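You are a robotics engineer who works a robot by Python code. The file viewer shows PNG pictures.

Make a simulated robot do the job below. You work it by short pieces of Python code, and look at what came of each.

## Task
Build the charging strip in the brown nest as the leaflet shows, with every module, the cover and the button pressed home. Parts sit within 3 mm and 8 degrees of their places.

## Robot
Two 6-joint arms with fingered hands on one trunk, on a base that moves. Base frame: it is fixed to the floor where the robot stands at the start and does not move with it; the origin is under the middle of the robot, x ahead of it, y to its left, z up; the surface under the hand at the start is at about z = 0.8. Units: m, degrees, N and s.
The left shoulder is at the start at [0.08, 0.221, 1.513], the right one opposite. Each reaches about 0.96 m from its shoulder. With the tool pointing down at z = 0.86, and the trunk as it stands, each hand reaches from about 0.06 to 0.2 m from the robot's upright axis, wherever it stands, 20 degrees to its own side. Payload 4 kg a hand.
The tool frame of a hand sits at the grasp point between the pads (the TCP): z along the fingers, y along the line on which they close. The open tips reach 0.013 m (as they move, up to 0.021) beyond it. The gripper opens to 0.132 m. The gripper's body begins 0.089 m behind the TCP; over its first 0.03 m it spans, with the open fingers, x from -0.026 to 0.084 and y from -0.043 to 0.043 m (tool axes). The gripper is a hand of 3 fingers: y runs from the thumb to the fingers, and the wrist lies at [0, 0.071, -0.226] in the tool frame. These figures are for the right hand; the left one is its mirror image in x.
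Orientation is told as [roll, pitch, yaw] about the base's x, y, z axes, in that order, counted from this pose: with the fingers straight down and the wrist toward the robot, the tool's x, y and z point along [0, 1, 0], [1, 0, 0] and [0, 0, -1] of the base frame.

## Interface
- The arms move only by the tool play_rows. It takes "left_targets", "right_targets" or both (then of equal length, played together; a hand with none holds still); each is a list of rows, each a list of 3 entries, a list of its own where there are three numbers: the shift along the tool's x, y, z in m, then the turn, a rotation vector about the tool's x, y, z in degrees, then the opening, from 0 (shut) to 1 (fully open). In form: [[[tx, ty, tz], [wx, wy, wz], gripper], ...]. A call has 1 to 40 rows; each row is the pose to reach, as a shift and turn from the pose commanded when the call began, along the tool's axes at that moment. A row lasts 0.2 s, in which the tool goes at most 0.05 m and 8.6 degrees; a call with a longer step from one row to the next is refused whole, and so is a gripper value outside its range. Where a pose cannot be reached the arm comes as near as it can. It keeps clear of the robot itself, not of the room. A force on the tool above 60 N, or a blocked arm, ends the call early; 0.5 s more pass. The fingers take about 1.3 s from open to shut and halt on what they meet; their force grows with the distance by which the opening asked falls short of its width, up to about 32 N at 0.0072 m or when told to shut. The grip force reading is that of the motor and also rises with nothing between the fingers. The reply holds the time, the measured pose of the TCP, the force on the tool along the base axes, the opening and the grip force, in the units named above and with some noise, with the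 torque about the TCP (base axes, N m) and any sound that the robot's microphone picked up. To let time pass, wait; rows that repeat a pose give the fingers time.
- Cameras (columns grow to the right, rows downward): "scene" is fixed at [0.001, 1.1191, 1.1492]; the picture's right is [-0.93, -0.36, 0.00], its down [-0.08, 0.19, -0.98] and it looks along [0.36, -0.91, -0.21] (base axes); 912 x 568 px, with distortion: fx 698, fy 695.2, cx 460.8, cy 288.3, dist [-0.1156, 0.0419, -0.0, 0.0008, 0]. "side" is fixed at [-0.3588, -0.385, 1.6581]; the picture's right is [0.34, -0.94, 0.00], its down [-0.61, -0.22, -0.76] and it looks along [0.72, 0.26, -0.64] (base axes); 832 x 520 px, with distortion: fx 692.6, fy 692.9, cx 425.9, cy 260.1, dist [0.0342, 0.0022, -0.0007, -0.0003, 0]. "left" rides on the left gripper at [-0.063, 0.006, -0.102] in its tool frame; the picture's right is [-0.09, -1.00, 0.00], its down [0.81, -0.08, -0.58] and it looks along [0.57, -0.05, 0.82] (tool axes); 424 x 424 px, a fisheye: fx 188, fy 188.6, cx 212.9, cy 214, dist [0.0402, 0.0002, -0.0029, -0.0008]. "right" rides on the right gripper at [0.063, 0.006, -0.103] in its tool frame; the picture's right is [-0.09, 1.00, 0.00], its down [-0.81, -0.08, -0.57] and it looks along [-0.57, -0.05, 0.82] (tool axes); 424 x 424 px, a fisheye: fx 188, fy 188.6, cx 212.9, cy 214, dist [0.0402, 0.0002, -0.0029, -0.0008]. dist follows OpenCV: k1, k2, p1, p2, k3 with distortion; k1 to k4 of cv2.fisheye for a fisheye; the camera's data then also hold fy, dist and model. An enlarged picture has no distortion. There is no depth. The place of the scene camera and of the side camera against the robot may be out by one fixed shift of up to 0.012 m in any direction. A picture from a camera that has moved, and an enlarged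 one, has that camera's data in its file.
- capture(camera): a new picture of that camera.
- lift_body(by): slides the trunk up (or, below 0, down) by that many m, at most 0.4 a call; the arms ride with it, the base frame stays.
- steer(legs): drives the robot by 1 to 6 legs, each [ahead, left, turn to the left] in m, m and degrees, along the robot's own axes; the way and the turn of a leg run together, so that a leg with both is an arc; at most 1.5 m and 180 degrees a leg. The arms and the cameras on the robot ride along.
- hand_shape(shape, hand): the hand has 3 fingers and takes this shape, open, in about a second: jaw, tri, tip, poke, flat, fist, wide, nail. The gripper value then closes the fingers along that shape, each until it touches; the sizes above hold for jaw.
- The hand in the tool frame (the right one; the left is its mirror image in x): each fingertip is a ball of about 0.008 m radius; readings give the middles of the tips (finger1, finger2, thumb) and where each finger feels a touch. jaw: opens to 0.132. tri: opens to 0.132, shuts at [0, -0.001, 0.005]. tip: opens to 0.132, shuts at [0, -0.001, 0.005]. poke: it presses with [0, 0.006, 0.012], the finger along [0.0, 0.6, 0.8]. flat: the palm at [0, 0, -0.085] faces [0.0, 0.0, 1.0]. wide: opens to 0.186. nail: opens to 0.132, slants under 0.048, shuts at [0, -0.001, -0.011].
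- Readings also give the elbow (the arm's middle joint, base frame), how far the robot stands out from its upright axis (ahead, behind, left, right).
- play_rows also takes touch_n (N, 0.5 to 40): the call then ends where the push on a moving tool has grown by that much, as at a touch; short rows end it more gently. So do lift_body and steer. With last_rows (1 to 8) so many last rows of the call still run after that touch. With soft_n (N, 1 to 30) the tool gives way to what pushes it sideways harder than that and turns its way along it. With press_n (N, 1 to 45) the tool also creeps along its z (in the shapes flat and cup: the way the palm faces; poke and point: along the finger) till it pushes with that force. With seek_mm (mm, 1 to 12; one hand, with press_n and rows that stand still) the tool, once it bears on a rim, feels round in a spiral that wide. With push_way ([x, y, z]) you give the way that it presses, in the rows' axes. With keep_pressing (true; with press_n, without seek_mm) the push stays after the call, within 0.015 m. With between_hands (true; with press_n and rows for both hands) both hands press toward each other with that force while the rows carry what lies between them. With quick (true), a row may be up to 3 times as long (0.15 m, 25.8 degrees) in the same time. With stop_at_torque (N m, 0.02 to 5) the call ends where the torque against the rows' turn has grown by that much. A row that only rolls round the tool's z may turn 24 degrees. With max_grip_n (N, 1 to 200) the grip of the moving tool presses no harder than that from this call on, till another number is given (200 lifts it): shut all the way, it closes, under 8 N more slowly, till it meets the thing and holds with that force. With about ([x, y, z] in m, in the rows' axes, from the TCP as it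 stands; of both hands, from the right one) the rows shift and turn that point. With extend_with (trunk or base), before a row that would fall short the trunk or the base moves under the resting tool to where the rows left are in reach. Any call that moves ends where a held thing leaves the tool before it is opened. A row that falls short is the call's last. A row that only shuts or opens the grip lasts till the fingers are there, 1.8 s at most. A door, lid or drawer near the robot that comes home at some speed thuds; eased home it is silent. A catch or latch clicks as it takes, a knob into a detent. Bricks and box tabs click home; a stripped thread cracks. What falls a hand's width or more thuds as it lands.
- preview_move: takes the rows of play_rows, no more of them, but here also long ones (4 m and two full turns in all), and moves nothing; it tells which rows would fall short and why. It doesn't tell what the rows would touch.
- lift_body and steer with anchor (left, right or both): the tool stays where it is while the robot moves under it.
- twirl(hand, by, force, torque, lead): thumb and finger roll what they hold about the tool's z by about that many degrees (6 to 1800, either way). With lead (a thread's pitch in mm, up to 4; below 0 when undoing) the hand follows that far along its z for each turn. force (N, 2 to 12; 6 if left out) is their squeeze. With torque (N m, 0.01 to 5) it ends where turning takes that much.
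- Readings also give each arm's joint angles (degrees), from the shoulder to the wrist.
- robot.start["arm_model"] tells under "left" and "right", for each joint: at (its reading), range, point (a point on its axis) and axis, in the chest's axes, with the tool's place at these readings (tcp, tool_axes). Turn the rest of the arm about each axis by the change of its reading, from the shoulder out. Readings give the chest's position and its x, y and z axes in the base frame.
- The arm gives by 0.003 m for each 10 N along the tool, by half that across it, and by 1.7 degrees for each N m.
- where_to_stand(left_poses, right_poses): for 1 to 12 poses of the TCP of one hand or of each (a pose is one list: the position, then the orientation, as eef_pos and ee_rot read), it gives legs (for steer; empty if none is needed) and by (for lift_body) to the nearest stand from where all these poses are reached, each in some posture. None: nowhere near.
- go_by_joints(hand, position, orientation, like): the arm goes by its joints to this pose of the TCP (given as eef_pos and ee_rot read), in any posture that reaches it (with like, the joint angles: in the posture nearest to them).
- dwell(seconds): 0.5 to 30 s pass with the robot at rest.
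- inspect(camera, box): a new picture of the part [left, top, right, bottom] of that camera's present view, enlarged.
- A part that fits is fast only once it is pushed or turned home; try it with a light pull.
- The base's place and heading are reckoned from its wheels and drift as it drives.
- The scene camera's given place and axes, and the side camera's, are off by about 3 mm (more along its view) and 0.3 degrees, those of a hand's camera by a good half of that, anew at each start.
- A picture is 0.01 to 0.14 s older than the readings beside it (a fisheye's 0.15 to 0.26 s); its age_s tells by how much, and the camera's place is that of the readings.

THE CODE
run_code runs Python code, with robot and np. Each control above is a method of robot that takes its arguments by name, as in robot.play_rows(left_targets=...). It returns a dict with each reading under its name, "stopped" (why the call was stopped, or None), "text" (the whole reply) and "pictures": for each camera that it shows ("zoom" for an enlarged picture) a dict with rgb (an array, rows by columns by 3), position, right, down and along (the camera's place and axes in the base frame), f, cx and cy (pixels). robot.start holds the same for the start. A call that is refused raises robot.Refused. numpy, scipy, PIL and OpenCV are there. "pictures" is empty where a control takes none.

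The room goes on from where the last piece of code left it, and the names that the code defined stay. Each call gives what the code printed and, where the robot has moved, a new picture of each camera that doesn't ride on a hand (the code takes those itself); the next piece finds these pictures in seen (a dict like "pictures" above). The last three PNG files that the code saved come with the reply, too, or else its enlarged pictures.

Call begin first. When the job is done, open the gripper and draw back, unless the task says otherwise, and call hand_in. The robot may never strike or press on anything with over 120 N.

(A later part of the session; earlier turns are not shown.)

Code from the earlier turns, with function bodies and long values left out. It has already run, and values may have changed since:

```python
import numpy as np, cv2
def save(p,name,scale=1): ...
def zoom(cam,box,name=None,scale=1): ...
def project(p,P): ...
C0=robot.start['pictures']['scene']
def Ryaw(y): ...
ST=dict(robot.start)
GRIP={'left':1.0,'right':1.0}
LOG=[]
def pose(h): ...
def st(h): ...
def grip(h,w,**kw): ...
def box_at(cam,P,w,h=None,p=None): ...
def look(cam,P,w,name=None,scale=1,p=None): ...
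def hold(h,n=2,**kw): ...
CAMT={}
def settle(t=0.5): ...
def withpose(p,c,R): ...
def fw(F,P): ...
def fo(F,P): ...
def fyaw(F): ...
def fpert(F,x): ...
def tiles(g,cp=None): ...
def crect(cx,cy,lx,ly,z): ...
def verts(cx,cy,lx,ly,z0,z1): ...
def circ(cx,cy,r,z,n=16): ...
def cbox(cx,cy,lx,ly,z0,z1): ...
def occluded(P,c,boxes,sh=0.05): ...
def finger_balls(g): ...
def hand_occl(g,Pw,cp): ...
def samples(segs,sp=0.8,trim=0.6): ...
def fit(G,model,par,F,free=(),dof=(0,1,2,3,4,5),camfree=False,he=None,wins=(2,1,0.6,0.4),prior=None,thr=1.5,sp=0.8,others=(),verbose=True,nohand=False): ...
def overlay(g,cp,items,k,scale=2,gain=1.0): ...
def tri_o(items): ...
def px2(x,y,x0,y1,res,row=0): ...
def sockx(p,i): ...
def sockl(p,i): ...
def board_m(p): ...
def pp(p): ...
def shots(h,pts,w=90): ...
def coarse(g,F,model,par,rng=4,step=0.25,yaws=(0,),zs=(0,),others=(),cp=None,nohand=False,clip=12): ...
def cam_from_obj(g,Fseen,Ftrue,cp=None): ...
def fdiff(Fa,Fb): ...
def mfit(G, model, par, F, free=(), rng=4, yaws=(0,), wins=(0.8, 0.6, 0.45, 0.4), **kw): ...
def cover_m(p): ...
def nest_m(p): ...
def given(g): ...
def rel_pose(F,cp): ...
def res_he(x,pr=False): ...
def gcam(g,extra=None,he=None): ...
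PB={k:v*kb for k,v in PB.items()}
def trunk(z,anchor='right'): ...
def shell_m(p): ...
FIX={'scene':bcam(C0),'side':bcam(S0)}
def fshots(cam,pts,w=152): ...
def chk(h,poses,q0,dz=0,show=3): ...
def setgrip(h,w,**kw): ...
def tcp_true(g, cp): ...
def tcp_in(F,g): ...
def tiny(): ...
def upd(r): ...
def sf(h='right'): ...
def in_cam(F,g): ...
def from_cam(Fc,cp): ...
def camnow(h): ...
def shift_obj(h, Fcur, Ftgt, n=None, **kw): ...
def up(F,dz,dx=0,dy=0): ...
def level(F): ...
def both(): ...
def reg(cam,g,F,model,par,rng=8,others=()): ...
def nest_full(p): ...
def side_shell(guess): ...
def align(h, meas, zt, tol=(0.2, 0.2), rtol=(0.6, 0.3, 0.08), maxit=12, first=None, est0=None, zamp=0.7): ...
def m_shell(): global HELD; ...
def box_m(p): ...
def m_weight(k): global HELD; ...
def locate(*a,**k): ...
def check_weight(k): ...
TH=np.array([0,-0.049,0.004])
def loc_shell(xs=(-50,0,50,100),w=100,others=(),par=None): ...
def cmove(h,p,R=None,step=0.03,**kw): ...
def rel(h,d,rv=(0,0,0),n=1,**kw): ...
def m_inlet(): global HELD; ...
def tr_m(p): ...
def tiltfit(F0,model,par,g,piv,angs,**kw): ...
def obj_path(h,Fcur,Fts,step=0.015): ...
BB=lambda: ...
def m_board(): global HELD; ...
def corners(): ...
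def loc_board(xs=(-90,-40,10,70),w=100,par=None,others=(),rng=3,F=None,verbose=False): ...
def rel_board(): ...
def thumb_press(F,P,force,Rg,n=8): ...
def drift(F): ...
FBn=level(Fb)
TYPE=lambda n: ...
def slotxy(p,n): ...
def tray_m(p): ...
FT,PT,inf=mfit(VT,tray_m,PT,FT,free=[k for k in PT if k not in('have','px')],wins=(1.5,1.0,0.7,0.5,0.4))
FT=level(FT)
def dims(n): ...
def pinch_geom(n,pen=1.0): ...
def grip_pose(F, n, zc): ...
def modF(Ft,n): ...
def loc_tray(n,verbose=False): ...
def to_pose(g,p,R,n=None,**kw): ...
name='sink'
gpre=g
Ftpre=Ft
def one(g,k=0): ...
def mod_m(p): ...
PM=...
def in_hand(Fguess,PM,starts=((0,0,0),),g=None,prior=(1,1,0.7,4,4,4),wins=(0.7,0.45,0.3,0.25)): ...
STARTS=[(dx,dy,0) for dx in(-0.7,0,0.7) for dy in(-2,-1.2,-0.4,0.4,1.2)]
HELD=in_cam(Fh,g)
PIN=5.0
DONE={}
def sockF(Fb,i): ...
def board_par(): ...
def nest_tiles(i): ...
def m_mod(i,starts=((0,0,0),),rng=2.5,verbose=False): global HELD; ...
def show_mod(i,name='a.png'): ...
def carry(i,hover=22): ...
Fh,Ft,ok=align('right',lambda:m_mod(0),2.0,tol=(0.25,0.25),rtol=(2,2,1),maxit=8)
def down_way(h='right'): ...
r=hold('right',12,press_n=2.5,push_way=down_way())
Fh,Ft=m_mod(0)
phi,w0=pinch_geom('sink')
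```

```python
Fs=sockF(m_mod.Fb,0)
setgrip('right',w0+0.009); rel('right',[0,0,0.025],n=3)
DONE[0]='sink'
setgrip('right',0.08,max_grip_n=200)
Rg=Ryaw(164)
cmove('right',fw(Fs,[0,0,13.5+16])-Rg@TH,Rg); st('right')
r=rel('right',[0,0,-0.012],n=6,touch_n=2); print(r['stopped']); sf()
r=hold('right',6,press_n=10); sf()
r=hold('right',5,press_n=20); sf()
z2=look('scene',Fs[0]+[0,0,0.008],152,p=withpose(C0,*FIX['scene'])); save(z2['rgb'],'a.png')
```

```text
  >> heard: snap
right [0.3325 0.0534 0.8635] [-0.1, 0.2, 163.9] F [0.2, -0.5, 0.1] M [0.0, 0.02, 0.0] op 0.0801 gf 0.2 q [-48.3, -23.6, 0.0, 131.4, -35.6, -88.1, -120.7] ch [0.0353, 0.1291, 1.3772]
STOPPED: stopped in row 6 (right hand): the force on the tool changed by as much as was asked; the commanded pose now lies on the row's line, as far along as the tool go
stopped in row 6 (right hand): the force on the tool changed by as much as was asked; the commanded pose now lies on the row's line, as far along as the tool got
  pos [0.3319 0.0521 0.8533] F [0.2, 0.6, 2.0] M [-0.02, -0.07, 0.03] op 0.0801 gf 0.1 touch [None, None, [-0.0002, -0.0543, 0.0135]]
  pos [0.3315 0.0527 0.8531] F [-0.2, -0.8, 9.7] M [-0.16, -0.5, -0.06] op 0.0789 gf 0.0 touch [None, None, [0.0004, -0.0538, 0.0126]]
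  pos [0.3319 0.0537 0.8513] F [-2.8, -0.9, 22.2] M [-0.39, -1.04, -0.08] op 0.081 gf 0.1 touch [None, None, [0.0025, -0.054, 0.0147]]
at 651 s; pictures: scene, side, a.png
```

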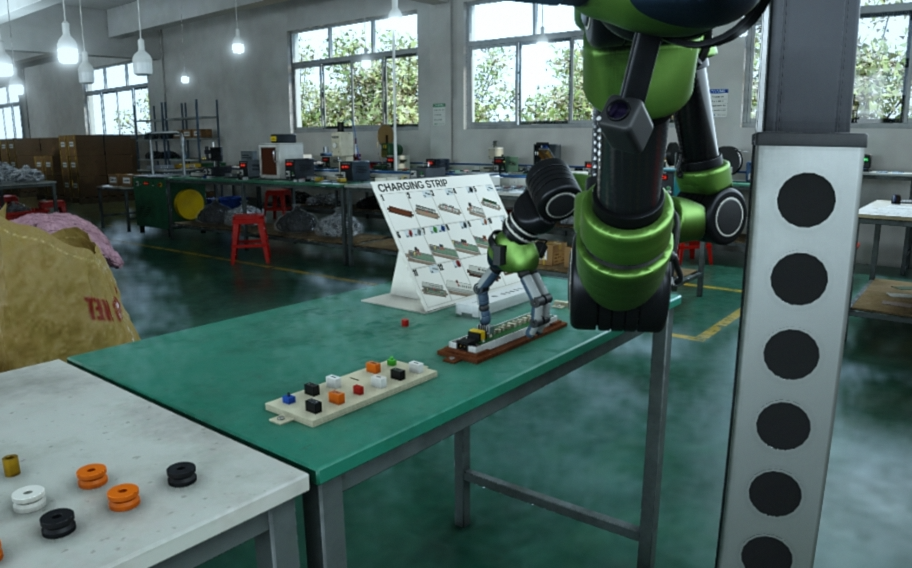

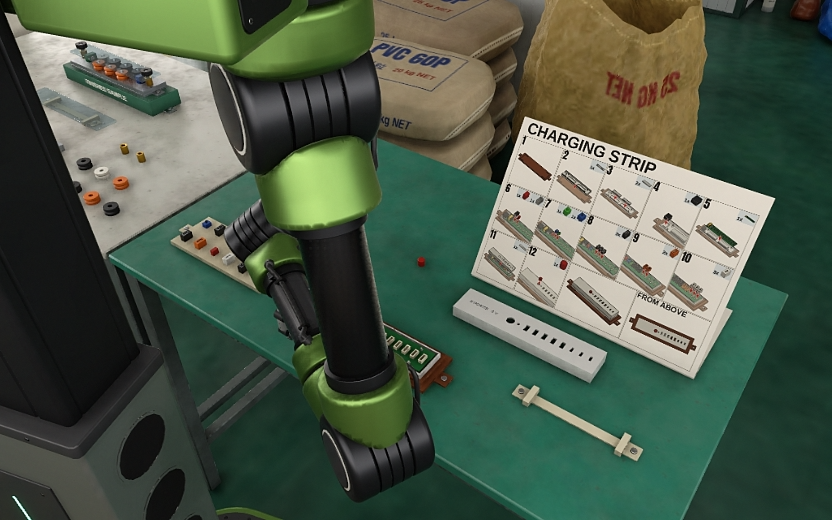

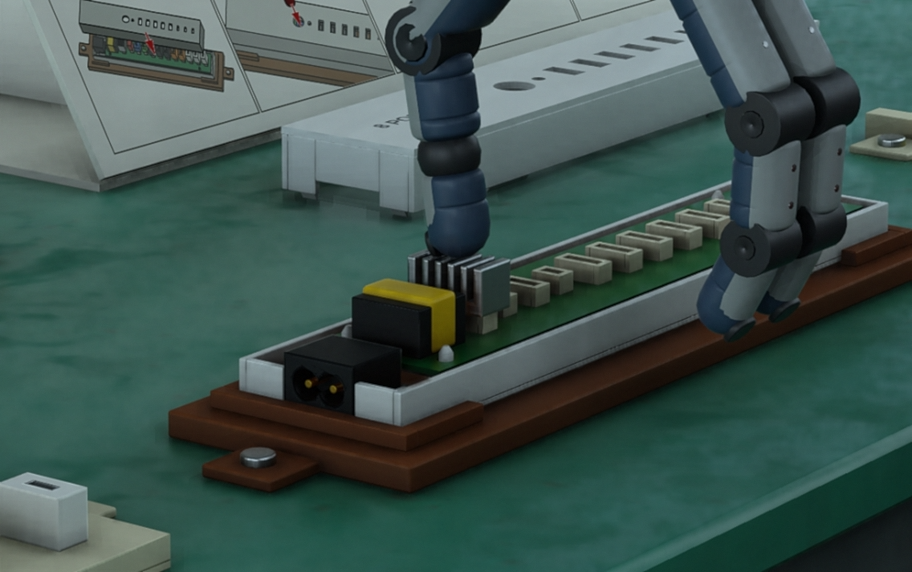

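```python
for l in LOG[-14:]: print(l['time_s'], l.get('right_eef_pos'), l.get('right_force'), l.get('right_opening'), [x for x in l['text'].split('\n') if 'heard' in x])
rel('right',[0,0,0.03],n=3)
cmove('right',fw(Fs,[0,0,13.5+35]),Ryaw(172))
settle(0.5)
g=shots('right',[fw(Fs,[0,0,7])],71); g['z']+=shots('right',nest_tiles(0),100)['z']
Fb,_=locate('right',FBn,board_m,board_par(),None,g=g,rng=2.5,prior=(2,2,2,.25,.25,.5),verbose=False); print(g['inf'])
Fh,_=in_hand(sockF(Fb,0),PM,g=g); print(fdiff(sockF(Fb,0),Fh).round(2),g['hinf'])
save(overlay(g,None,[(Fh,mod_m,PM)],0,1.0,1.4),'a.png')
```

```text
.6888, 0.7308, 0.7727, 0.8147, 0.8566, 0.8986, 0.9405, 0.0595, 0.1014, 0.1434, 0.1853, 0.2273, 0.2692, 0.3112, 0.3532, 0.3951, 0.4371,
       0.479 , 0.521 , 0.5629, 0.6049, 0.6468, 0.6888, 0.7308, 0.7727, 0.8147, 0.8566, 0.8986, 0.9405, 0.232 , 0.5   , 0.768 , 0.232 , 0.5   , 0.768 , 0.0426,
       0.0721, 0.1016, 0.1311, 0.1606, 0.1902, 0.2197, 0.2492, 0.2787, 0.3082, 0.3377, 0.3672, 0.3967, 0.4262, 0.4557, 0.4852, 0.5148, 0.5443, 0.5738, 0.6033,
       0.6328, 0.6623, 0.6918, 0.7213, 0.7508, 0.7803, 0.8098, 0.8394, 0.8689, 0.8984, 0.9279, 0.9574, 0.2221, 0.5   , 0.7779, 0.0426, 0.0721, 0.1016, 0.1311,
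       0.1606, 0.1902, 0.2197, 0.2492, 0.2787, 0.3082, 0.3377, 0.3672, 0.3967, 0.4262, 0.4557, 0.4852, 0.5148, 0.5443, 0.5738, 0.6033, 0.6328, 0.6623, 0.6918,
       0.7213, 0.7508, 0.7803, 0.8098, 0.8394, 0.8689, 0.8984, 0.9279, 0.9574, 0.2221, 0.5   , 0.7779, 0.0595, 0.1014, 0.1434, 0.1853, 0.2273, 0.2692, 0.3112,
       0.3532, 0.3951, 0.4371, 0.521 , 0.5629, 0.6049, 0.6468, 0.6888, 0.7308, 0.7727, 0.8147, 0.8566, 0.9405, 0.0443, 0.0757, 0.1072, 0.1386, 0.17  , 0.2014,
       0.2329, 0.2643, 0.2957, 0.3271, 0.3586, 0.39  , 0.4214, 0.4529, 0.4843, 0.5157, 0.5471, 0.5786, 0.61  , 0.6414, 0.6729, 0.7043, 0.7357, 0.7671, 0.7986,
       0.83  , 0.8614, 0.8928, 0.9243, 0.9557]), 'uv': array([[291.0363, 164.5559],
       [288.1369, 164.4193],
       [285.234 , 164.3438],
       ...,
       [107.8633, 189.112 ],
       [107.5639, 190.3488],
       [107.2668, 191.5925]], shape=(746, 2)), 'n': array([[ 0.0478, -0.9989],
       [ 0.0478, -0.9989],
       [ 0.0478, -0.9989],
       ...,
       [-0.9787, -0.2053],
       [-0.9787, -0.2053],
       [-0.9787, -0.2053]], shape=(746, 2)), 'w': array([0.6825, 0.8482, 0.9959, 1.    , 1.    , 1.    , 1.    , 1.    , 1.    , 1.    , 1.    , 1.    , 1.    , 1.    , 1.    , 1.    , 1.    , 1.    , 1.    ,
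       1.    , 1.    , 1.    , 1.    , 1.    , 1.    , 1.    , 1.    , 1.    , 1.    , 1.    , 1.    , 1.    , 1.    , 1.    , 1.    , 1.    , 1.    , 1.    ,
       1.    , 1.    , 1.    , 1.    , 1.    , 1.    , 1.    , 1.    , 1.    , 1.    , 1.    , 1.    , 1.    , 1.    , 1.    , 1.    , 1.    , 1.    , 1.    ,
       1.    , 1.    , 1.    , 1.    , 1.    , 1.    , 1.    , 1.    , 1.    , 1.    , 1.    , 1.    , 1.    , 1.    , 1.    , 1.    , 1.    , 1.    , 1.    ,
       1.    , 1.    , 1.    , 1.    , 1.    , 1.    , 1.    , 1.    , 1.    , 1.    , 1.    , 1.    , 1.    , 1.    , 1.    , 1.    , 1.    , 1.    , 1.    ,
       1.    , 1.    , 1.    , 1.    , 1.    , 1.    , 1.    , 1.    , 1.    , 1.    , 1.    , 1.    , 1.    , 1.    , 1.    , 1.    , 1.    , 1.    , 1.    ,
       1.    , 1.    , 1.    , 1.    , 1.    , 1.    , 1.    , 1.    , 1.    , 1.    , 1.    , 1.    , 1.    , 1.    , 1.    , 1.    , 0.5996, 0.6445, 0.5506,
       0.4237, 0.3704, 0.3821, 0.3494, 0.3721, 0.4874, 0.6193, 0.7042, 0.731 , 0.728 , 0.7417, 0.779 , 0.8369, 0.8749, 0.9062, 0.9436, 0.9571, 0.9626, 0.9451,
       0.9073, 0.9197, 0.9744, 1.    , 1.    , 1.    , 1.    , 1.    , 1.    , 1.    , 1.    , 1.    , 1.    , 0.6052, 0.4194, 0.8405, 0.4258, 0.4208, 0.4335,
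       0.4563, 0.4896, 0.5313, 0.5708, 0.5693, 1.    , 1.    , 1.    , 1.    , 1.    , 1.    , 1.    , 1.    , 1.    , 1.    , 1.    , 1.    , 1.    , 1.    ,
       1.    , 1.    , 1.    , 1.    , 1.    , 1.    , 1.    , 1.    , 1.    , 1.    , 1.    , 1.    , 1.    , 1.    , 1.    , 1.    , 1.    , 1.    , 1.    ,
       1.    , 1.    , 1.    , 1.    , 1.    , 1.    , 1.    , 1.    , 1.    , 1.    , 1.    , 1.    , 1.    , 1.    , 1.    , 1.    , 1.    , 1.    , 1.    ,
       1.    , 1.    , 1.    , 1.    , 1.    , 1.    , 1.    , 1.    , 1.    , 1.    , 1.    , 1.    , 1.    , 1.    , 1.    , 1.    , 1.    , 1.    , 1.    ,
       1.    , 1.    , 1.    , 1.    , 1.    , 1.    , 1.    , 1.    , 1.    , 0.6221, 0.4289, 0.6417, 0.858 , 1.    , 1.    , 1.    , 1.    , 1.    , 1.    ,
       1.    , 1.    , 1.    , 1.    , 1.    , 1.    , 1.    , 1.    , 1.    , 1.    , 0.6639, 0.3898, 0.6076, 0.7581, 0.7983, 0.7885, 0.8277, 1.    , 1.    ,
       1.    , 1.    , 1.    , 1.    , 1.    , 1.    , 1.    , 1.    , 1.    , 1.    , 1.    , 1.    , 1.    , 1.    , 1.    , 1.    , 1.    , 1.    , 1.    ,
       1.    , 1.    , 1.    , 1.    , 1.    , 1.    , 1.    , 1.    , 1.    , 1.    , 1.    , 1.    , 1.    , 1.    , 1.    , 1.    , 1.    , 1.    , 1.    ,
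       1.    , 1.    , 1.    , 1.    , 1.    , 1.    , 1.    , 1.    , 1.    , 1.    , 1.    , 1.    , 1.    , 1.    , 1.    , 1.    , 1.    , 1.    , 1.    ,
       1.    , 1.    , 1.    , 1.    , 1.    , 1.    , 1.    , 1.    , 1.    , 1.    , 1.    , 1.    , 1.    , 1.    , 1.    , 1.    , 1.    , 1.    , 0.4553,
       0.585 , 0.6181, 0.5888, 1.    , 1.    , 1.    , 1.    , 1.    , 1.    , 1.    , 1.    , 1.    , 1.    , 1.    , 1.    , 1.    , 1.    , 1.    , 0.9277,
       0.4441, 1.    , 1.    , 1.    , 1.    , 1.    , 1.    , 1.    , 1.    , 1.    , 1.    , 1.    , 1.    , 1.    , 1.    , 1.    , 1.    , 1.    , 1.    ,
       1.    , 1.    , 1.    , 1.    , 1.    , 1.    , 1.    , 1.    , 1.    , 1.    , 1.    , 1.    , 1.    , 1.    , 1.    , 1.    , 1.    , 1.    , 1.    ,
       1.    , 1.    , 1.    , 1.    , 1.    , 1.    , 1.    , 1.    , 1.    , 1.    , 1.    , 1.    , 1.    , 1.    , 1.    , 1.    , 1.    , 1.    , 1.    ,
       1.    , 1.    , 1.    , 1.    , 1.    , 1.    , 1.    , 1.    , 1.    , 1.    , 1.    , 1.    , 1.    , 1.    , 1.    , 1.    , 1.    , 1.    , 1.    ,
       1.    , 1.    , 1.    , 1.    , 1.    , 1.    , 1.    , 1.    , 1.    , 1.    , 1.    , 0.7959, 0.9256, 0.6546, 0.8507, 0.9222, 0.8579, 1.    , 1.    ,
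       1.    , 1.    , 1.    , 1.    , 1.    , 1.    , 1.    , 1.    , 1.    , 1.    , 1.    , 0.85  , 0.3   , 0.5065, 0.7326, 0.7738, 0.7563, 1.    , 1.    ,
       1.    , 1.    , 1.    , 1.    , 1.    , 1.    , 1.    , 1.    , 1.    , 1.    , 1.    , 1.    , 1.    , 1.    , 1.    , 1.    , 1.    , 1.    , 1.    ,
       1.    , 1.    , 1.    , 1.    , 1.    , 1.    , 1.    , 1.    , 1.    , 1.    , 1.    , 1.    , 1.    , 1.    , 1.    , 1.    , 1.    , 1.    , 1.    ,
       1.    , 1.    , 1.    , 1.    , 1.    , 1.    , 1.    , 1.    , 1.    , 1.    , 1.    , 1.    , 1.    , 1.    , 1.    , 1.    , 1.    , 1.    , 1.    ,
       1.    , 1.    , 1.    , 1.    , 1.    , 1.    , 1.    , 1.    , 1.    , 1.    , 1.    , 1.    , 1.    , 1.    , 1.    , 1.    , 1.    , 1.    , 1.    ,
       1.    , 1.    , 1.    , 1.    , 1.    , 1.    , 1.    , 1.    , 1.    , 1.    , 0.6474, 0.8014, 0.8553, 0.9793, 1.    , 1.    , 1.    , 1.    , 0.925 ,
       0.8303, 0.7454, 1.    , 1.    , 1.    , 1.    , 1.    , 1.    , 1.    , 1.    , 1.    , 1.    , 1.    , 1.    , 0.5103, 0.6598, 1.    , 1.    , 1.    ,
       1.    , 1.    , 1.    , 1.    , 1.    , 1.    , 1.    , 1.    , 1.    , 1.    , 1.    , 1.    , 0.7888, 1.    , 1.    , 1.    , 1.    , 1.    , 1.    ,
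       1.    , 1.    , 1.    , 1.    , 1.    , 1.    , 1.    , 1.    , 1.    , 1.    , 1.    , 1.    , 1.    , 1.    , 1.    , 1.    , 1.    , 1.    , 1.    ,
       1.    , 1.    , 1.    , 1.    , 1.    , 1.    , 1.    , 1.    , 1.    , 1.    , 1.    , 1.    , 1.    , 1.    , 1.    , 1.    , 1.    , 1.    , 1.    ,
       1.    , 1.    , 1.    , 1.    , 1.    , 1.    , 1.    , 1.    , 1.    , 1.    , 1.    , 1.    , 1.    , 1.    , 1.    , 1.    , 1.    , 1.    , 1.    ,
       1.    , 1.    , 1.    , 1.    , 1.    , 1.    , 1.    , 1.    , 1.    , 1.    , 1.    , 1.    , 1.    , 1.    , 1.    , 0.8721, 1.    , 1.    , 1.    ,
       1.    , 0.9082, 0.8045, 0.4493, 0.5505, 0.6728, 0.6753, 0.7316, 0.8032, 0.8758, 0.8609, 0.6354, 1.    , 0.8422, 0.9737, 1.    , 1.    , 1.    , 1.    ,
       1.    , 1.    , 1.    , 1.    , 1.    , 1.    , 1.    , 1.    , 1.    , 1.    , 1.    , 1.    , 1.    , 1.    , 1.    , 1.    , 1.    , 1.    , 1.    ,
       1.    , 1.    , 1.    , 1.    , 1.    ]), 'ppm': np.float64(7.079797849027405)}]]}
at 653 s; pictures: scene, side, a.png
```

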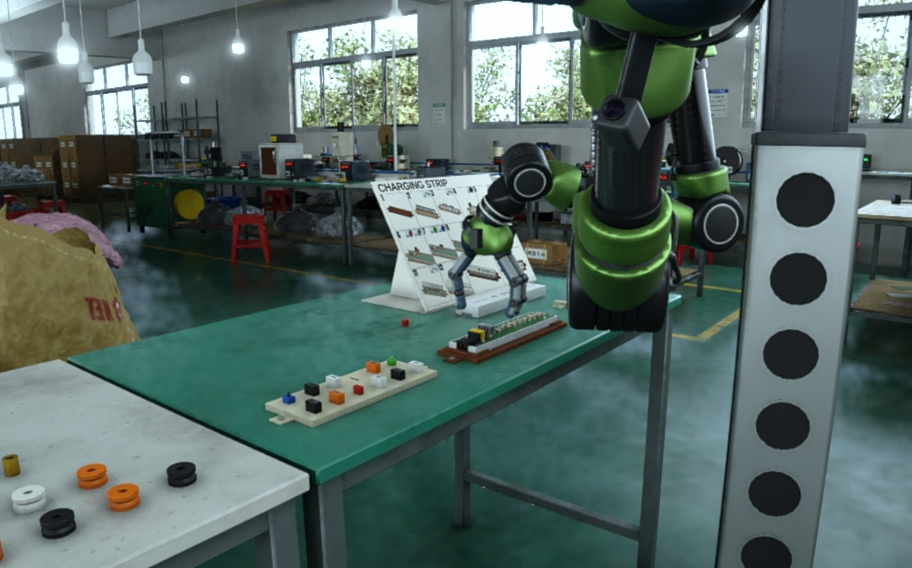

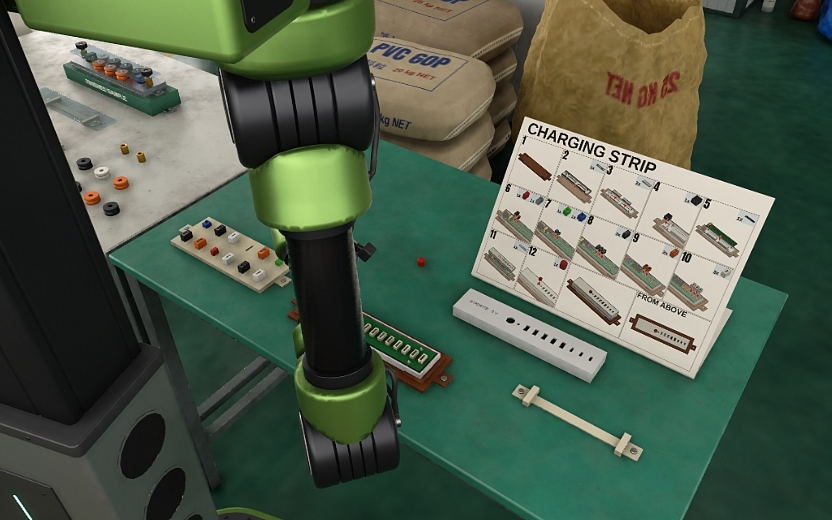

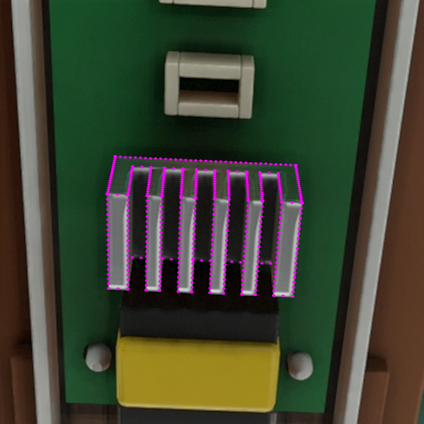

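```python
for l in LOG[-20:]: print(l['time_s'], l.get('right_eef_pos'), l.get('right_force'), l.get('right_opening'), [x for x in l['text'].split('\n') if 'heard' in x])
print(fdiff(sockF(Fb,0),Fh).round(2),g['hinf']['inl'],g['inf']['inl'])
print(STARTS, {k:(round(float(v),2) if not isinstance(v,list) else v) for k,v in PT.items()})
```

```text
633.6 [0.3807, 0.0336, 0.8491] [-0.2, -1.2, 0.2] 0.0202 []
634.1 [0.3809, 0.0337, 0.8493] [0.3, 0.2, 0.0] 0.0202 []
634.8 [0.38, 0.0332, 0.8469] [-0.8, -0.6, -0.7] 0.0202 []
635.3 [0.3804, 0.0332, 0.8468] [0.3, -0.3, 0.2] 0.0202 []
636.1 [0.3813, 0.034, 0.8494] [0.1, 0.1, -0.2] 0.0202 []
636.6 [0.3813, 0.034, 0.8494] [-0.2, 0.5, 0.5] 0.0202 []
639.2 [0.3814, 0.0333, 0.8406] [0.5, 0.8, 2.5] 0.0202 []
639.7 [0.3814, 0.0333, 0.8406] [0.5, 1.0, 2.2] 0.0202 []
641.1 [0.38, 0.0334, 0.8388] [-0.3, 0.1, 0.0] 0.033 ['heard: snap']
641.8 [0.38, 0.0334, 0.8389] [0.2, -0.2, -0.6] 0.0334 []
643.0 [0.3802, 0.0336, 0.8644] [-1.1, -0.5, 1.0] 0.0334 []
643.9 [0.3802, 0.0336, 0.8643] [-0.1, 0.2, 0.7] 0.08 []
644.6 [0.3802, 0.0336, 0.8643] [0.6, -0.2, 0.8] 0.0801 []
646.2 [0.3325, 0.0534, 0.8635] [0.2, -0.5, 0.1] 0.0801 []
647.9 [0.3319, 0.0521, 0.8533] [0.2, 0.6, 2.0] 0.0801 []
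649.3 [0.3315, 0.0527, 0.8531] [-0.2, -0.8, 9.7] 0.0789 []
650.6 [0.3319, 0.0537, 0.8513] [-2.8, -0.9, 22.2] 0.081 []
651.7 [0.3334, 0.0545, 0.8746] [0.1, 0.3, -0.2] 0.0797 []
652.7 [0.3776, 0.0387, 0.8752] [0.6, 0.2, 0.0] 0.0798 []
653.2 [0.3776, 0.0387, 0.8751] [-0.3, -0.6, 0.8] 0.0798 []
[ 0.11  0.05  0.66  0.26 -0.28 -0.11] 0.938337801608579 0.9235511713933415
[(-0.7, -2, 0), (-0.7, -1.2, 0), (-0.7, -0.4, 0), (-0.7, 0.4, 0), (-0.7, 1.2, 0), (0, -2, 0), (0, -1.2, 0), (0, -0.4, 0), (0, 0.4, 0), (0, 1.2, 0), (0.7, -2, 0), (0.7, -1.2, 0), (0.7, -0.4, 0), (0.7, 0.4, 0), (0.7, 1.2, 0)] {'L': 243.7, 'Wd': 95.89, 'px': 40.0, 'py': 24.99, 'usb_a': 11.05, 'usb_b': 19.97, 'usb_h': 13.42, 'sink_a': 13.93, 'sink_b': 25.87, 'sink_h': 13.15, 'red_a': 7.5, 'red_b': 13.77, 'red_h': 10.56, 'blue_a': 11.79, 'blue_b': 13.82, 'blue_h': 8.25, 'green_a': 8.88, 'green_b': 11.88, 'green_h': 8.03, 'have': ['blue', 'black0', 'white0', 'orange0', 'green', 'black1', 'orange1', 'red', 'white1', 'black2', 'white2']}
at 653 s; pictures: none, as the robot has not moved
```

```python
TH=np.array([0,-0.0535,0.004])
def approach(n,zc,pre=0.009):
    global name,w0,Ftpre,gpre,PM
    name=n; phi,w0=pinch_geom(n)
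    p0,R0=pose('right')
    if p0[2]<0.872: rel('right',[0,0,0.875-p0[2]],n=2)
    setgrip('right',w0+pre,max_grip_n=200)
    p,R=grip_pose(modF(FT,n),n,zc)
    cmove('right',np.r_[p[:2],0.875],R); cmove('right',p+[0,0,0.020],R)
    Ft,g=loc_tray(n); print('tray',fdiff(FT,Ft).round(1),round(g['inf']['inl'],2))
    p,R=grip_pose(modF(Ft,n),n,zc); to_pose(g,p,R,touch_n=3)
    Ftpre,gpre=loc_tray(n); p,R=grip_pose(modF(Ftpre,n),n,zc); pt,Rt=tcp_true(gpre,gcam(gpre))
    print('tcp err (obj axes)',(Ftpre[1].T@(pt-p)*1e3).round(2),round(gpre['inf']['inl'],2)); st('right')
approach('red',10.2)
a,b,h=dims(name); PM=dict(a=a,b=b,h=h)
F1,PM,inf=fit([one(gpre)],mod_m,PM,modF(Ftpre,name),free=list(PM),dof=(0,1),prior=[0.05]*6,wins=(0.6,0.4,0.3,0.25),sp=0.4,verbose=False)
print({k:round(float(v),2) for k,v in PM.items()},inf['inl'],fdiff(modF(Ftpre,name),F1).round(2))
save(np.hstack([overlay(gpre,None,[(F1,mod_m,PM)],0,1.0,1.4),gpre['z'][0]['rgb']]),'a.png')
```

```text
tray [-0.1 -0.5 -0.3 -0.  -0.1 -0. ] 0.72
tcp err (obj axes) [0.46 0.1  0.42] 0.76
right [0.4582 0.3285 0.8268] [-0.1, 0.2, -171.0] F [-0.4, 0.4, 0.2] M [-0.01, 0.0, -0.01] op 0.02 gf 0.1 q [-56.4, 17.3, 0.0, 82.4, -29.8, -72.3, -130.4] ch [0.0373, 0.1297, 1.3784]
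{'a': 7.57, 'b': 14.0, 'h': 10.67} 0.8083832335329342 [-0.    0.01 -0.    0.    0.    0.  ]
at 662 s; pictures: scene, side, a.png
```

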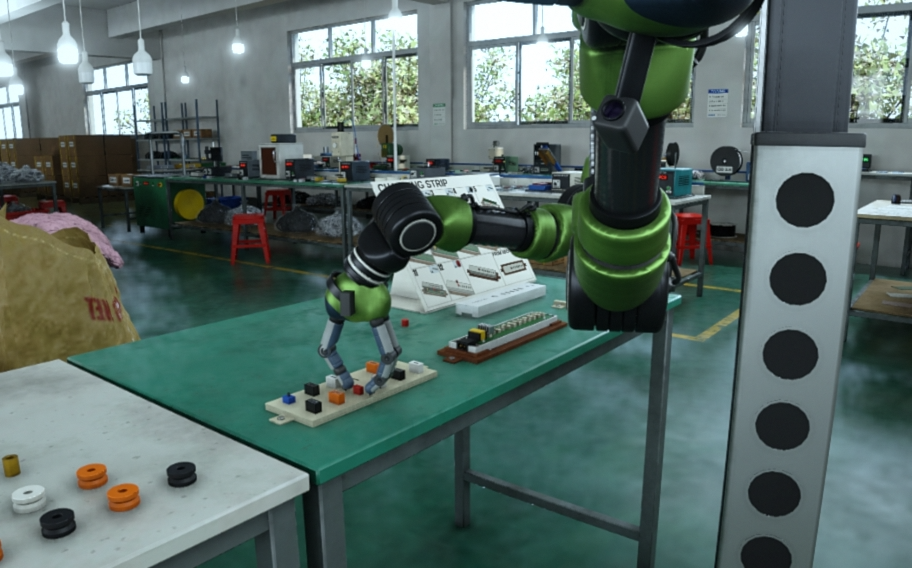

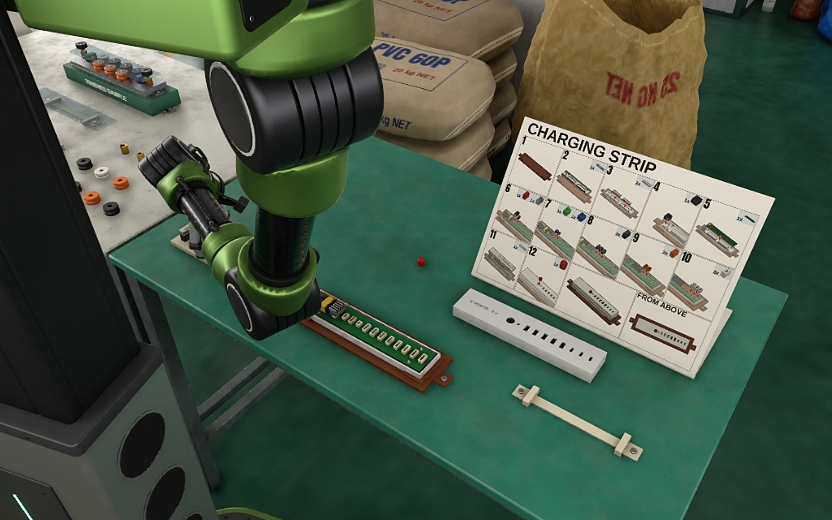

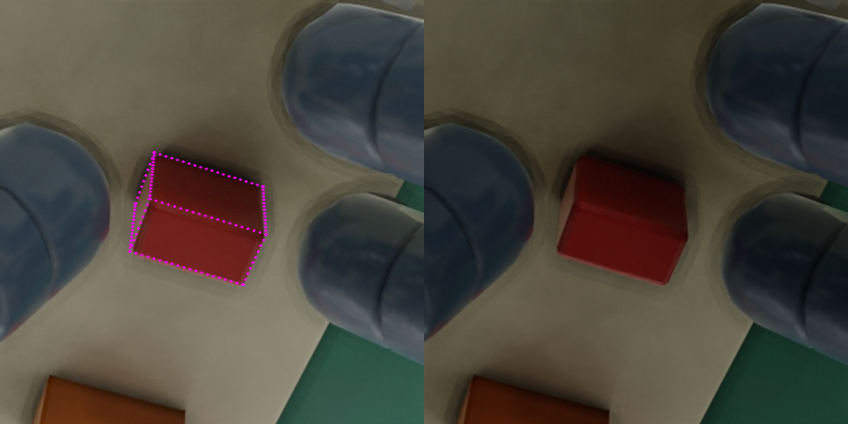

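```python
def take(force=5):
    global HELD,Fh,g
    grip('right',w0-0.006,max_grip_n=force); hold('right',2); sf()
    rel('right',[0,0,0.004],n=2); rel('right',[0,0,0.008],n=2); settle(0.5); sf()
    Fg=from_cam(in_cam(modF(Ftpre,name),gpre),camnow('right'))
    Fh,g=in_hand(Fg,PM,STARTS); HELD=in_cam(Fh,g)
    print('in hand vs nominal',fdiff(Fg,Fh).round(2),'inl %.2f'%g['hinf']['inl'])
    if name in PT['have']: PT['have']=[n for n in PT['have'] if n!=name]
    z2=look('scene',Fh[0],152,p=withpose(C0,*FIX['scene']))
    save(np.hstack([overlay(g,None,[(Fh,mod_m,PM)],0,1.0,1.4),cv2.resize((255*(z2['rgb'][178:390,306:606]/255)**0.7).astype('uint8'),None,fx=2,fy=2,interpolation=cv2.INTER_CUBIC)]),'a.png')
take()
```

```text
pos [0.4583 0.3286 0.8269] F [0.7, -0.2, -0.5] M [-0.02, 0.01, 0.01] op 0.0083 gf 4.7 touch [None, [-0.0088, 0.0085, 0.0047], [-0.003, -0.0033, 0.0053]]
  pos [0.459  0.3298 0.8378] F [0.4, 0.2, -0.3] M [-0.02, 0.02, 0.0] op 0.0085 gf 5.0 touch [None, [-0.009, 0.0079, 0.0036], [-0.0028, -0.0042, 0.004]]
in hand vs nominal [ 0.09 -0.81  0.31  0.04  1.29 -0.06] inl 1.00
at 667 s; pictures: scene, side, a.png
```

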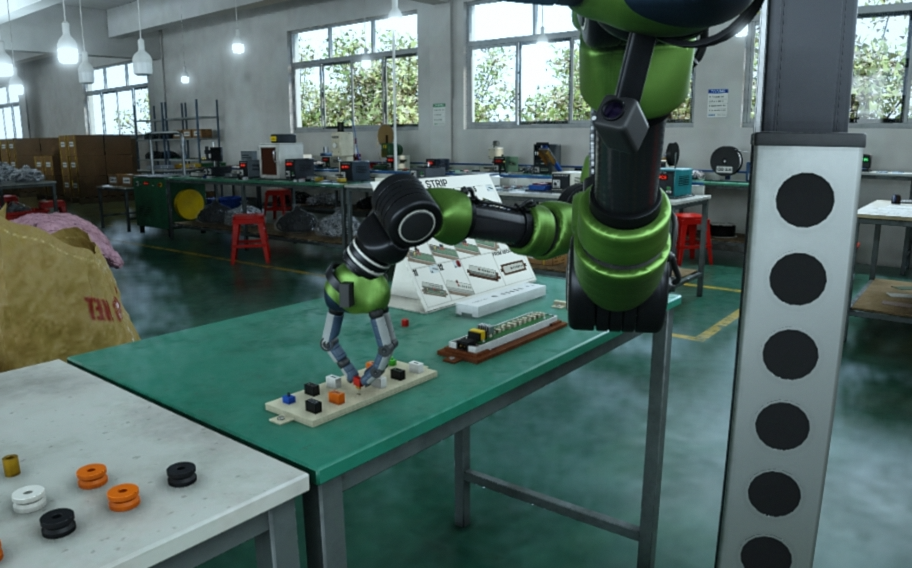

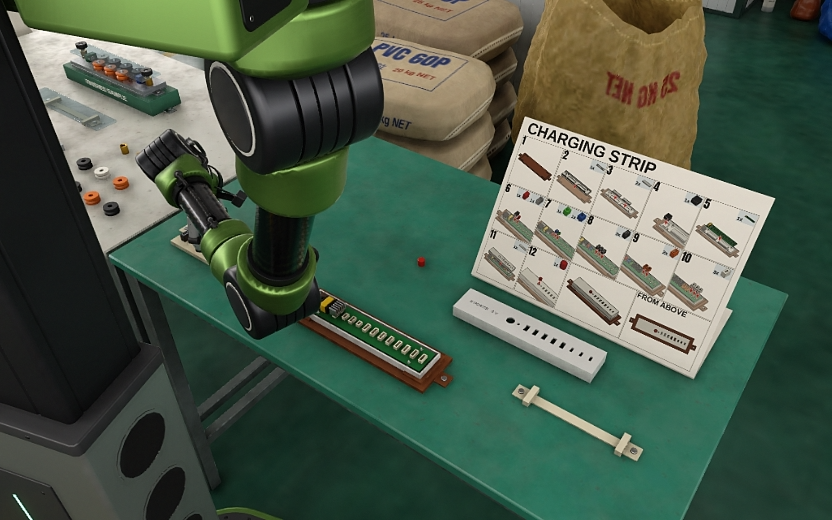

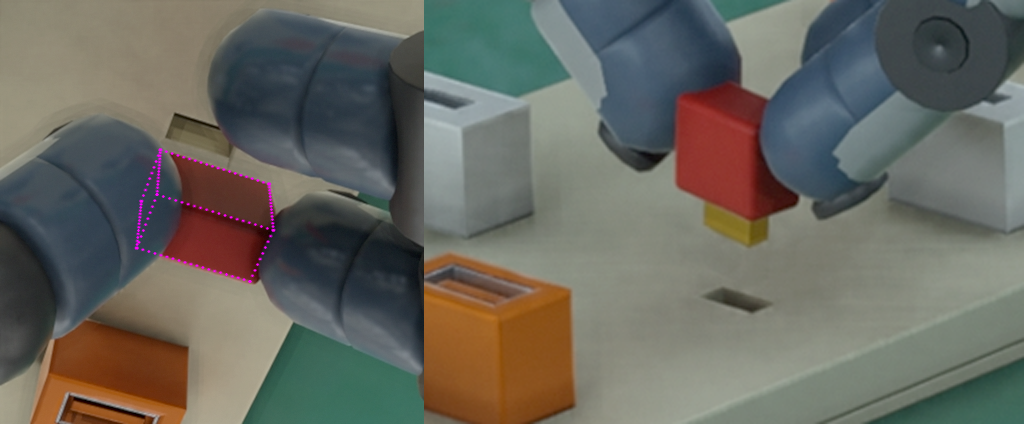

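```python
def hover(i):
    global Fh,Ft
    rel('right',[0,0,0.02],n=2) if pose('right')[0][2]<0.85 else None
    carry(i,hover=24)
    Fh,Ft=m_mod(i,rng=3.5); print(fdiff(Ft,Fh).round(2)); 
    shift_obj('right',Fh,up(Ft,11)); Fh,Ft=m_mod(i); print(fdiff(Ft,Fh).round(2)); st('right')
hover(1); show_mod(1)
```

```text
max q6 79.97425006518002
   weak fit: hand 0.73 (n 56) board 0.87 (n 882)
[ 2.6   1.12 18.91 -0.55 -4.69 -0.81]
   weak fit: hand 0.71 (n 59) board 0.73 (n 856)
[-0.69  0.37 10.91 -0.08 -0.37 -0.41]
right [0.3757 0.0163 0.859 ] [-3.0, 2.3, -170.4] F [-0.8, 0.5, -0.1] M [0.0, -0.03, 0.01] op 0.0085 gf 4.3 q [-24.9, -27.4, 0.0, 132.5, -9.0, -63.7, -162.8] ch [0.0348, 0.129, 1.3784]
at 673 s; pictures: scene, side, a.png
```

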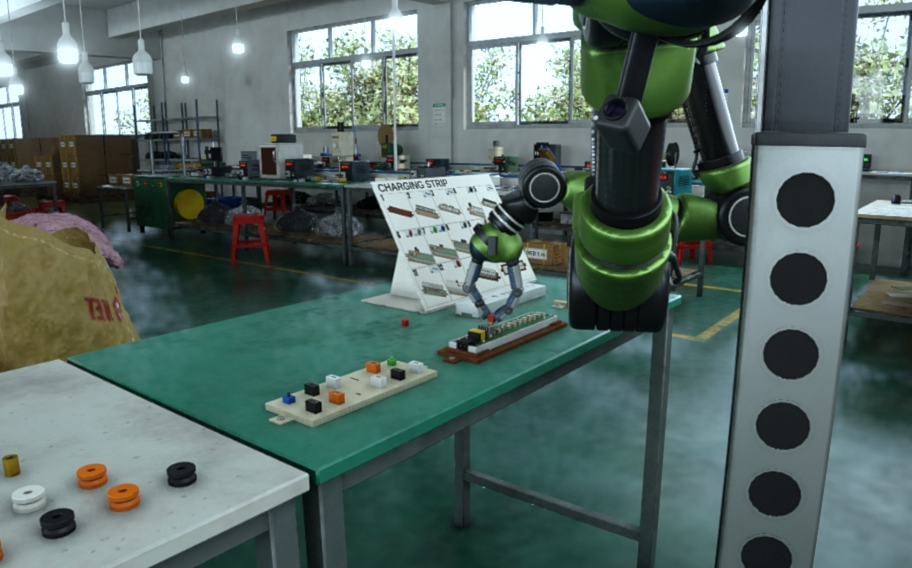

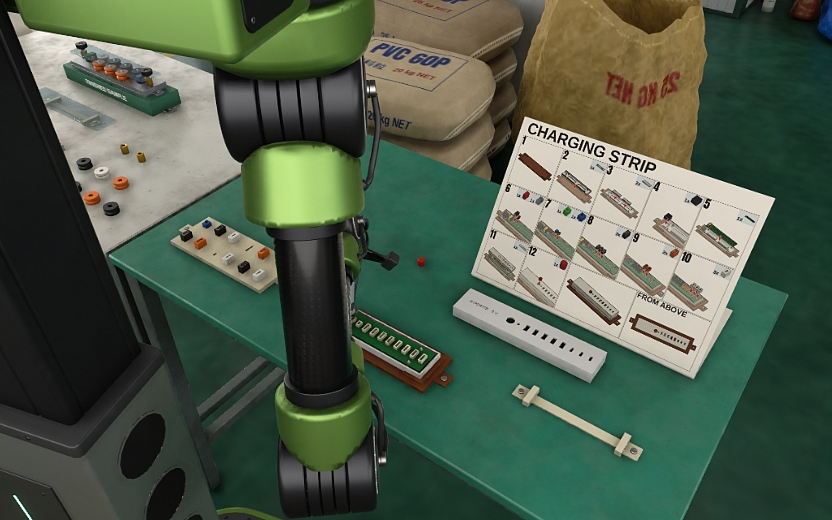

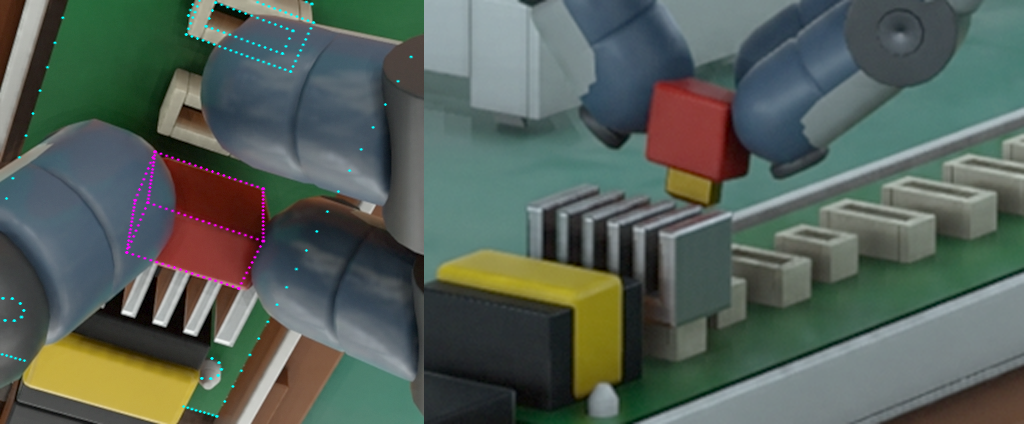

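```python
_finger_balls=globals().get('_finger_balls',finger_balls)
def finger_balls(g):
    B=_finger_balls(g)
    if 'tips' not in g: return B
    B=B.copy()
    for j,t in enumerate(g['tips']):
        s=slice(24*j,24*j+8); d=np.array(t)-B[24*j,:3]; d[0]=0; d[2]=0
        B[s,:3]+=d; B[s,3]=np.linspace(8.9,10.5,8)+(0.3 if j==2 else 0)
    return B
def tips_now(k=3): return np.mean([l['right_fingertips'] for l in LOG[-k:] if abs(l['right_opening']-ST['right_opening'])<6e-4],0)*1e3
def balls_world(g):
    cp=gcam(g); B=finger_balls(g); m_=np.array([0.063,0.006,-0.1025])*1e3
    return np.c_[cp[0]+((B[:,:3]-m_)@CAMT['right'][1])@cp[1].T*1e-3,B[:,3]*1e-3]
_hand_occl=globals().get('_hand_occl',hand_occl)
def hand_occl(g,Pw,cp):
    if 'balls' not in g: return _hand_occl(g,Pw,cp)
    B=g['balls']; C=B[:,:3]-cp[0]; Q=Pw-cp[0]; L=np.linalg.norm(Q,axis=1); D=Q/L[:,None]
    t=np.clip(D@C.T,0,L[:,None]); return (((D[:,None]*t[...,None]-C[None])**2).sum(2)<(B[:,3]-0.0003)**2).any(1)
gs=fshots('scene',[fw(FBn,[x,0,5]) for x in(-70,40)],152)
g=m_mod.g; g['tips']=tips_now(); Bw=balls_world(g); A=FBn[1]@m_mod.Fb[1].T; Bw[:,:3]=FBn[0]+(Bw[:,:3]-m_mod.Fb[0])@A.T; gs['balls']=Bw
F1,d=coarse(gs,FBn,board_m,board_par(),(12,10),0.5); print(d)
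F1,_,inf=fit([gs],board_m,board_par(),F1,prior=(3,3,3,.1,.1,.2),wins=(1.2,0.8,0.6,0.5),verbose=True)
gs['pose']=cam_from_obj(gs,F1,FBn); SCB=in_cam(FBn,gs)
print(fdiff(FBn,F1).round(2))
im=overlay(gs,None,[(FBn,board_m,board_par())],0,1.0,1.4); t=tiles(gs)[0]
for b in Bw[[0,24,48]]:
    uv=project(t,b[None,:3])[0]; cv2.circle(im,tuple(int(x) for x in uv),int(t['f']*b[3]/np.linalg.norm(b[:3]-t['position'])),(255,255,0),1)
save(im,'a.png')
im=overlay(g,None,[(m_mod.Fh,mod_m,PM)],0,2.0,1.4); t=tiles(g)[0]
for b in balls_world(g)[[0,4,24,28,48,52]]:
    uv=project(t,b[None,:3])[0]*2; cv2.circle(im,tuple(int(x) for x in uv),int(2*t['f']*b[3]/np.linalg.norm(b[:3]-t['position'])),(255,255,0),1)
save(im,'b.png')
```

```text
[7.5 3.5 0.  0.  0.  0. ]
fit n=1069 med=0.097 inl=0.77 d [-3.56 -2.07  1.09  0.05 -0.16 -0.09] sd [2.05 1.32 0.65 0.09 0.04 0.11]
[ 3.94  1.43  1.09  0.05 -0.16 -0.09]
at 673 s; pictures: a.png, b.png
```

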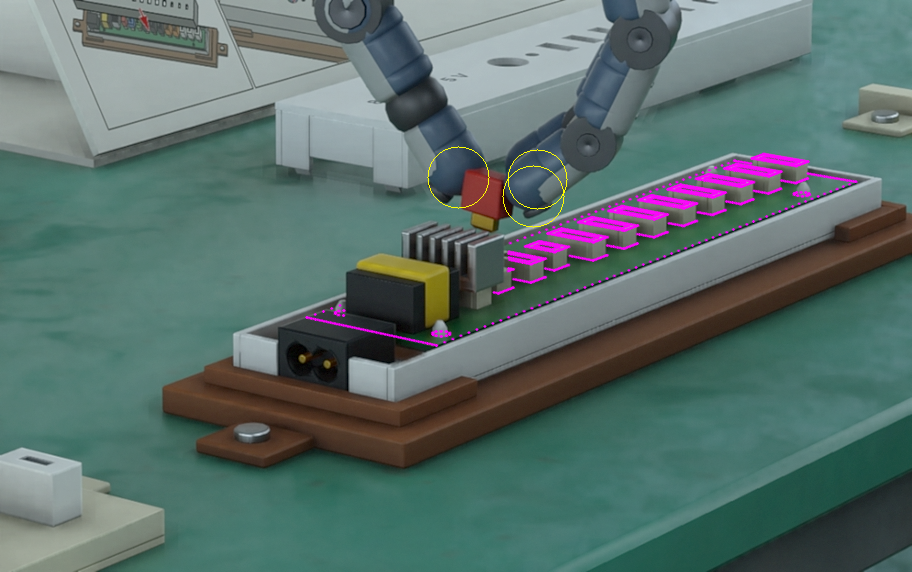

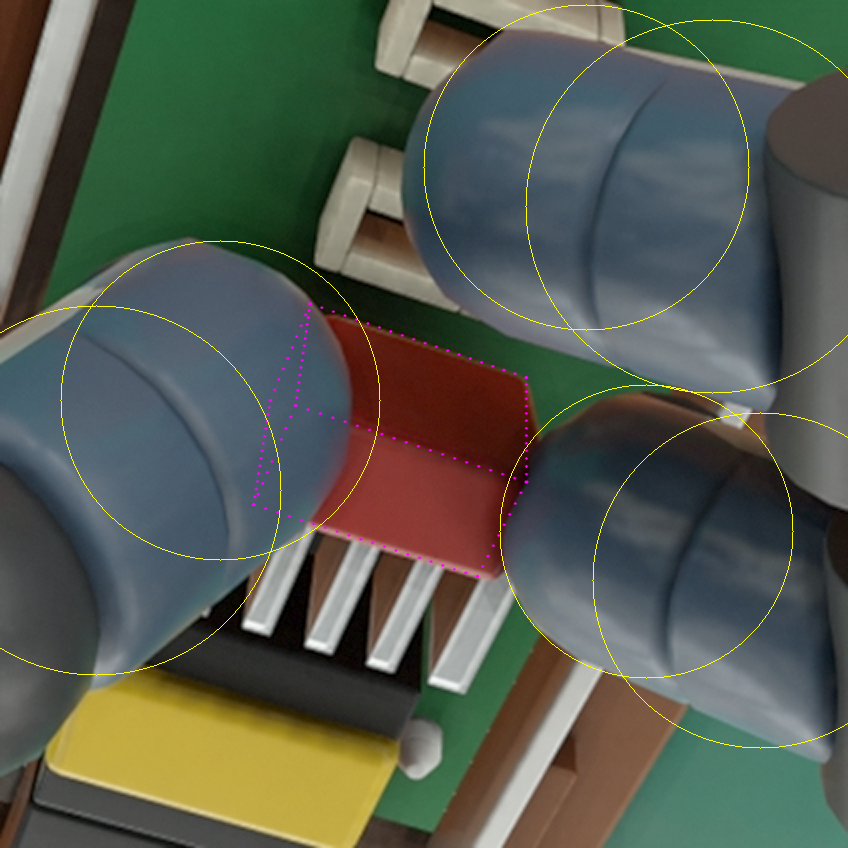

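```python
SCP=gs['pose']
def modpin_m(p):
    sg,bx=mod_m(p); sg=list(sg); bx=list(bx)
    sg+=crect(0,0,p['pa'],p['pb'],-p['pl'])+verts(0,0,p['pa'],p['pb'],-p['pl'],0); bx.append(cbox(0,0,p['pa'],p['pb'],-p['pl'],0))
    return sg,bx
def pinpar(i): return dict(pa=2.8,pb=sockl(PB,i)-2*PB['wl']-0.6,pl=PIN)
def scene_view(P,Fb,g):
    # P: point in the hand camera's present frame
    Pn=fw(FBn,fo(Fb,P)); z=zoom('scene',box_at('scene',Pn,152,p=withpose(C0,*SCP)))
    gs=dict(h='scene',f=C0,z=[z]); gs['pose']=cam_from_obj(gs,FBn,Fb,cp=SCP); gs['balls']=balls_world(g); return gs
def m_mod(i,rng=2.5,both=True,prior=(1,1,0.7,2,2,2),wins=(0.9,0.6,0.45,0.35),free=()):
    global HELD,PM
    settle(0.5); Fh=from_cam(HELD,camnow('right'))
    g=shots('right',[fw(Fh,[0,0,PM['h']/2])],71); g['z']+=shots('right',nest_tiles(i),100)['z']; g['tips']=tips_now()
    Fb,_=locate('right',FBn,board_m,board_par(),None,g=g,rng=rng,others=[(Fh,[cbox(0,0,PM['a'],PM['b'],-PIN,PM['h']+5)])],prior=(2,2,2,.25,.25,.5),verbose=False)
    G=[one(g)]
    if both: G.append(scene_view(Fh[0],Fb,g))
    oth=[(Fb,board_m(board_par())[1])]
    Fh,PMn,hi=fit(G,modpin_m,dict(pinpar(i),**PM),Fh,free=free,prior=prior,wins=wins,sp=0.4,others=oth,verbose=False)
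    if free: PM=PMn
    HELD=in_cam(Fh,g); ns=[sum(len(o['I']) for o in m_) for m_ in hi['M']]
    if hi['inl']<0.6 or g['inf']['inl']<0.65: print('   weak fit: hand %.2f (n %s) board %.2f (n %d)'%(hi['inl'],ns,g['inf']['inl'],g['inf']['n']))
    m_mod.g=g; m_mod.G=G; m_mod.Fb=Fb; m_mod.Fh=Fh; m_mod.hi=hi; m_mod.ns=ns
    return up(Fh,-PIN),sockF(Fb,i)
def crop_ov(g,items,P,half,size=500,gain=1.4,raw=False):
    t=tiles(g)[0]; c=project(t,np.array([P]))[0]; ppm=t['f']/np.linalg.norm(P-t['position'])/1e3; hw=half*ppm; s=size/(2*hw)
    M=np.array([[s,0,-s*(c[0]-hw)],[0,s,-s*(c[1]-hw)]]); im=cv2.warpAffine(np.asarray(t['rgb']).astype('uint8'),M,(size,size),flags=cv2.INTER_CUBIC)
    im=(255*(im/255.)**(1/gain)).astype('uint8'); cp=gcam(g)
    if raw: return im
    for (F,model,par),col in zip(items,[(255,0,255),(0,255,255),(255,255,0)]):
        sg,bx=model(par); sg=np.array(sg,float); I,Tt=samples(sg,0.9,0.0); Q=sg[I,0]+(sg[I,1]-sg[I,0])*Tt[:,None]
        v=~occluded(Q,fo(F,cp[0]),bx)&~hand_occl(g,fw(F,Q),cp)
        for F2,m2,p2 in items:
            if F2 is not F: v&=~occluded(fo(F2,fw(F,Q)),fo(F2,cp[0]),m2(p2)[1],0.2)
        for a in project(t,fw(F,Q[v]))@M[:,:2].T+M[:,2]:
            if 0<=a[0]<size and 0<=a[1]<size: cv2.circle(im,(int(round(a[0]*16)),int(round(a[1]*16))),16,col,-1,cv2.LINE_AA,4)
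    return im
def show_mod(i,nm='a.png',half=19):
    items=[(m_mod.Fh,modpin_m,dict(pinpar(i),**PM)),(m_mod.Fb,board_m,board_par())]
    save(np.hstack([crop_ov(g,items,fw(m_mod.Fh,[0,0,z]),half) for g,z in zip(m_mod.G,(5,1))]),nm)
HELD=in_cam(fpert(m_mod.Fh,[0,-0.5,0,0,0,0]),m_mod.g)
Fh,Ft=m_mod(1,prior=(1,1,1,4,5,4),wins=(1.5,1.2,0.9,0.6,0.45,0.35)); print(fdiff(Ft,Fh).round(2),m_mod.ns,m_mod.hi['inl'],m_mod.hi['sd'].round(2)); show_mod(1)
```

```text
Traceback (most recent call last):
  File "code103", line 41, in <module>
    HELD=in_cam(fpert(m_mod.Fh,[0,-0.5,0,0,0,0]),m_mod.g)
                      ^^^^^^^^
AttributeError: 'function' object has no attribute 'Fh'
at 673 s; pictures: none, as the robot has not moved
```

```python
Fh,Ft=m_mod(1,prior=(1,1,1,4,5,4),wins=(1.5,1.2,0.9,0.6,0.45,0.35)); print(fdiff(Ft,Fh).round(2),m_mod.ns,m_mod.hi['inl'],m_mod.hi['sd'].round(2)); show_mod(1)
```

```text
weak fit: hand 0.58 (n [113, 139]) board 0.74 (n 865)
[-0.78  0.66 11.99  1.65  2.21  0.3 ] [113, 139] 0.5753968253968254 [0.08 0.13 0.09 0.82 0.38 0.85]
at 674 s; pictures: scene, side, a.png
```

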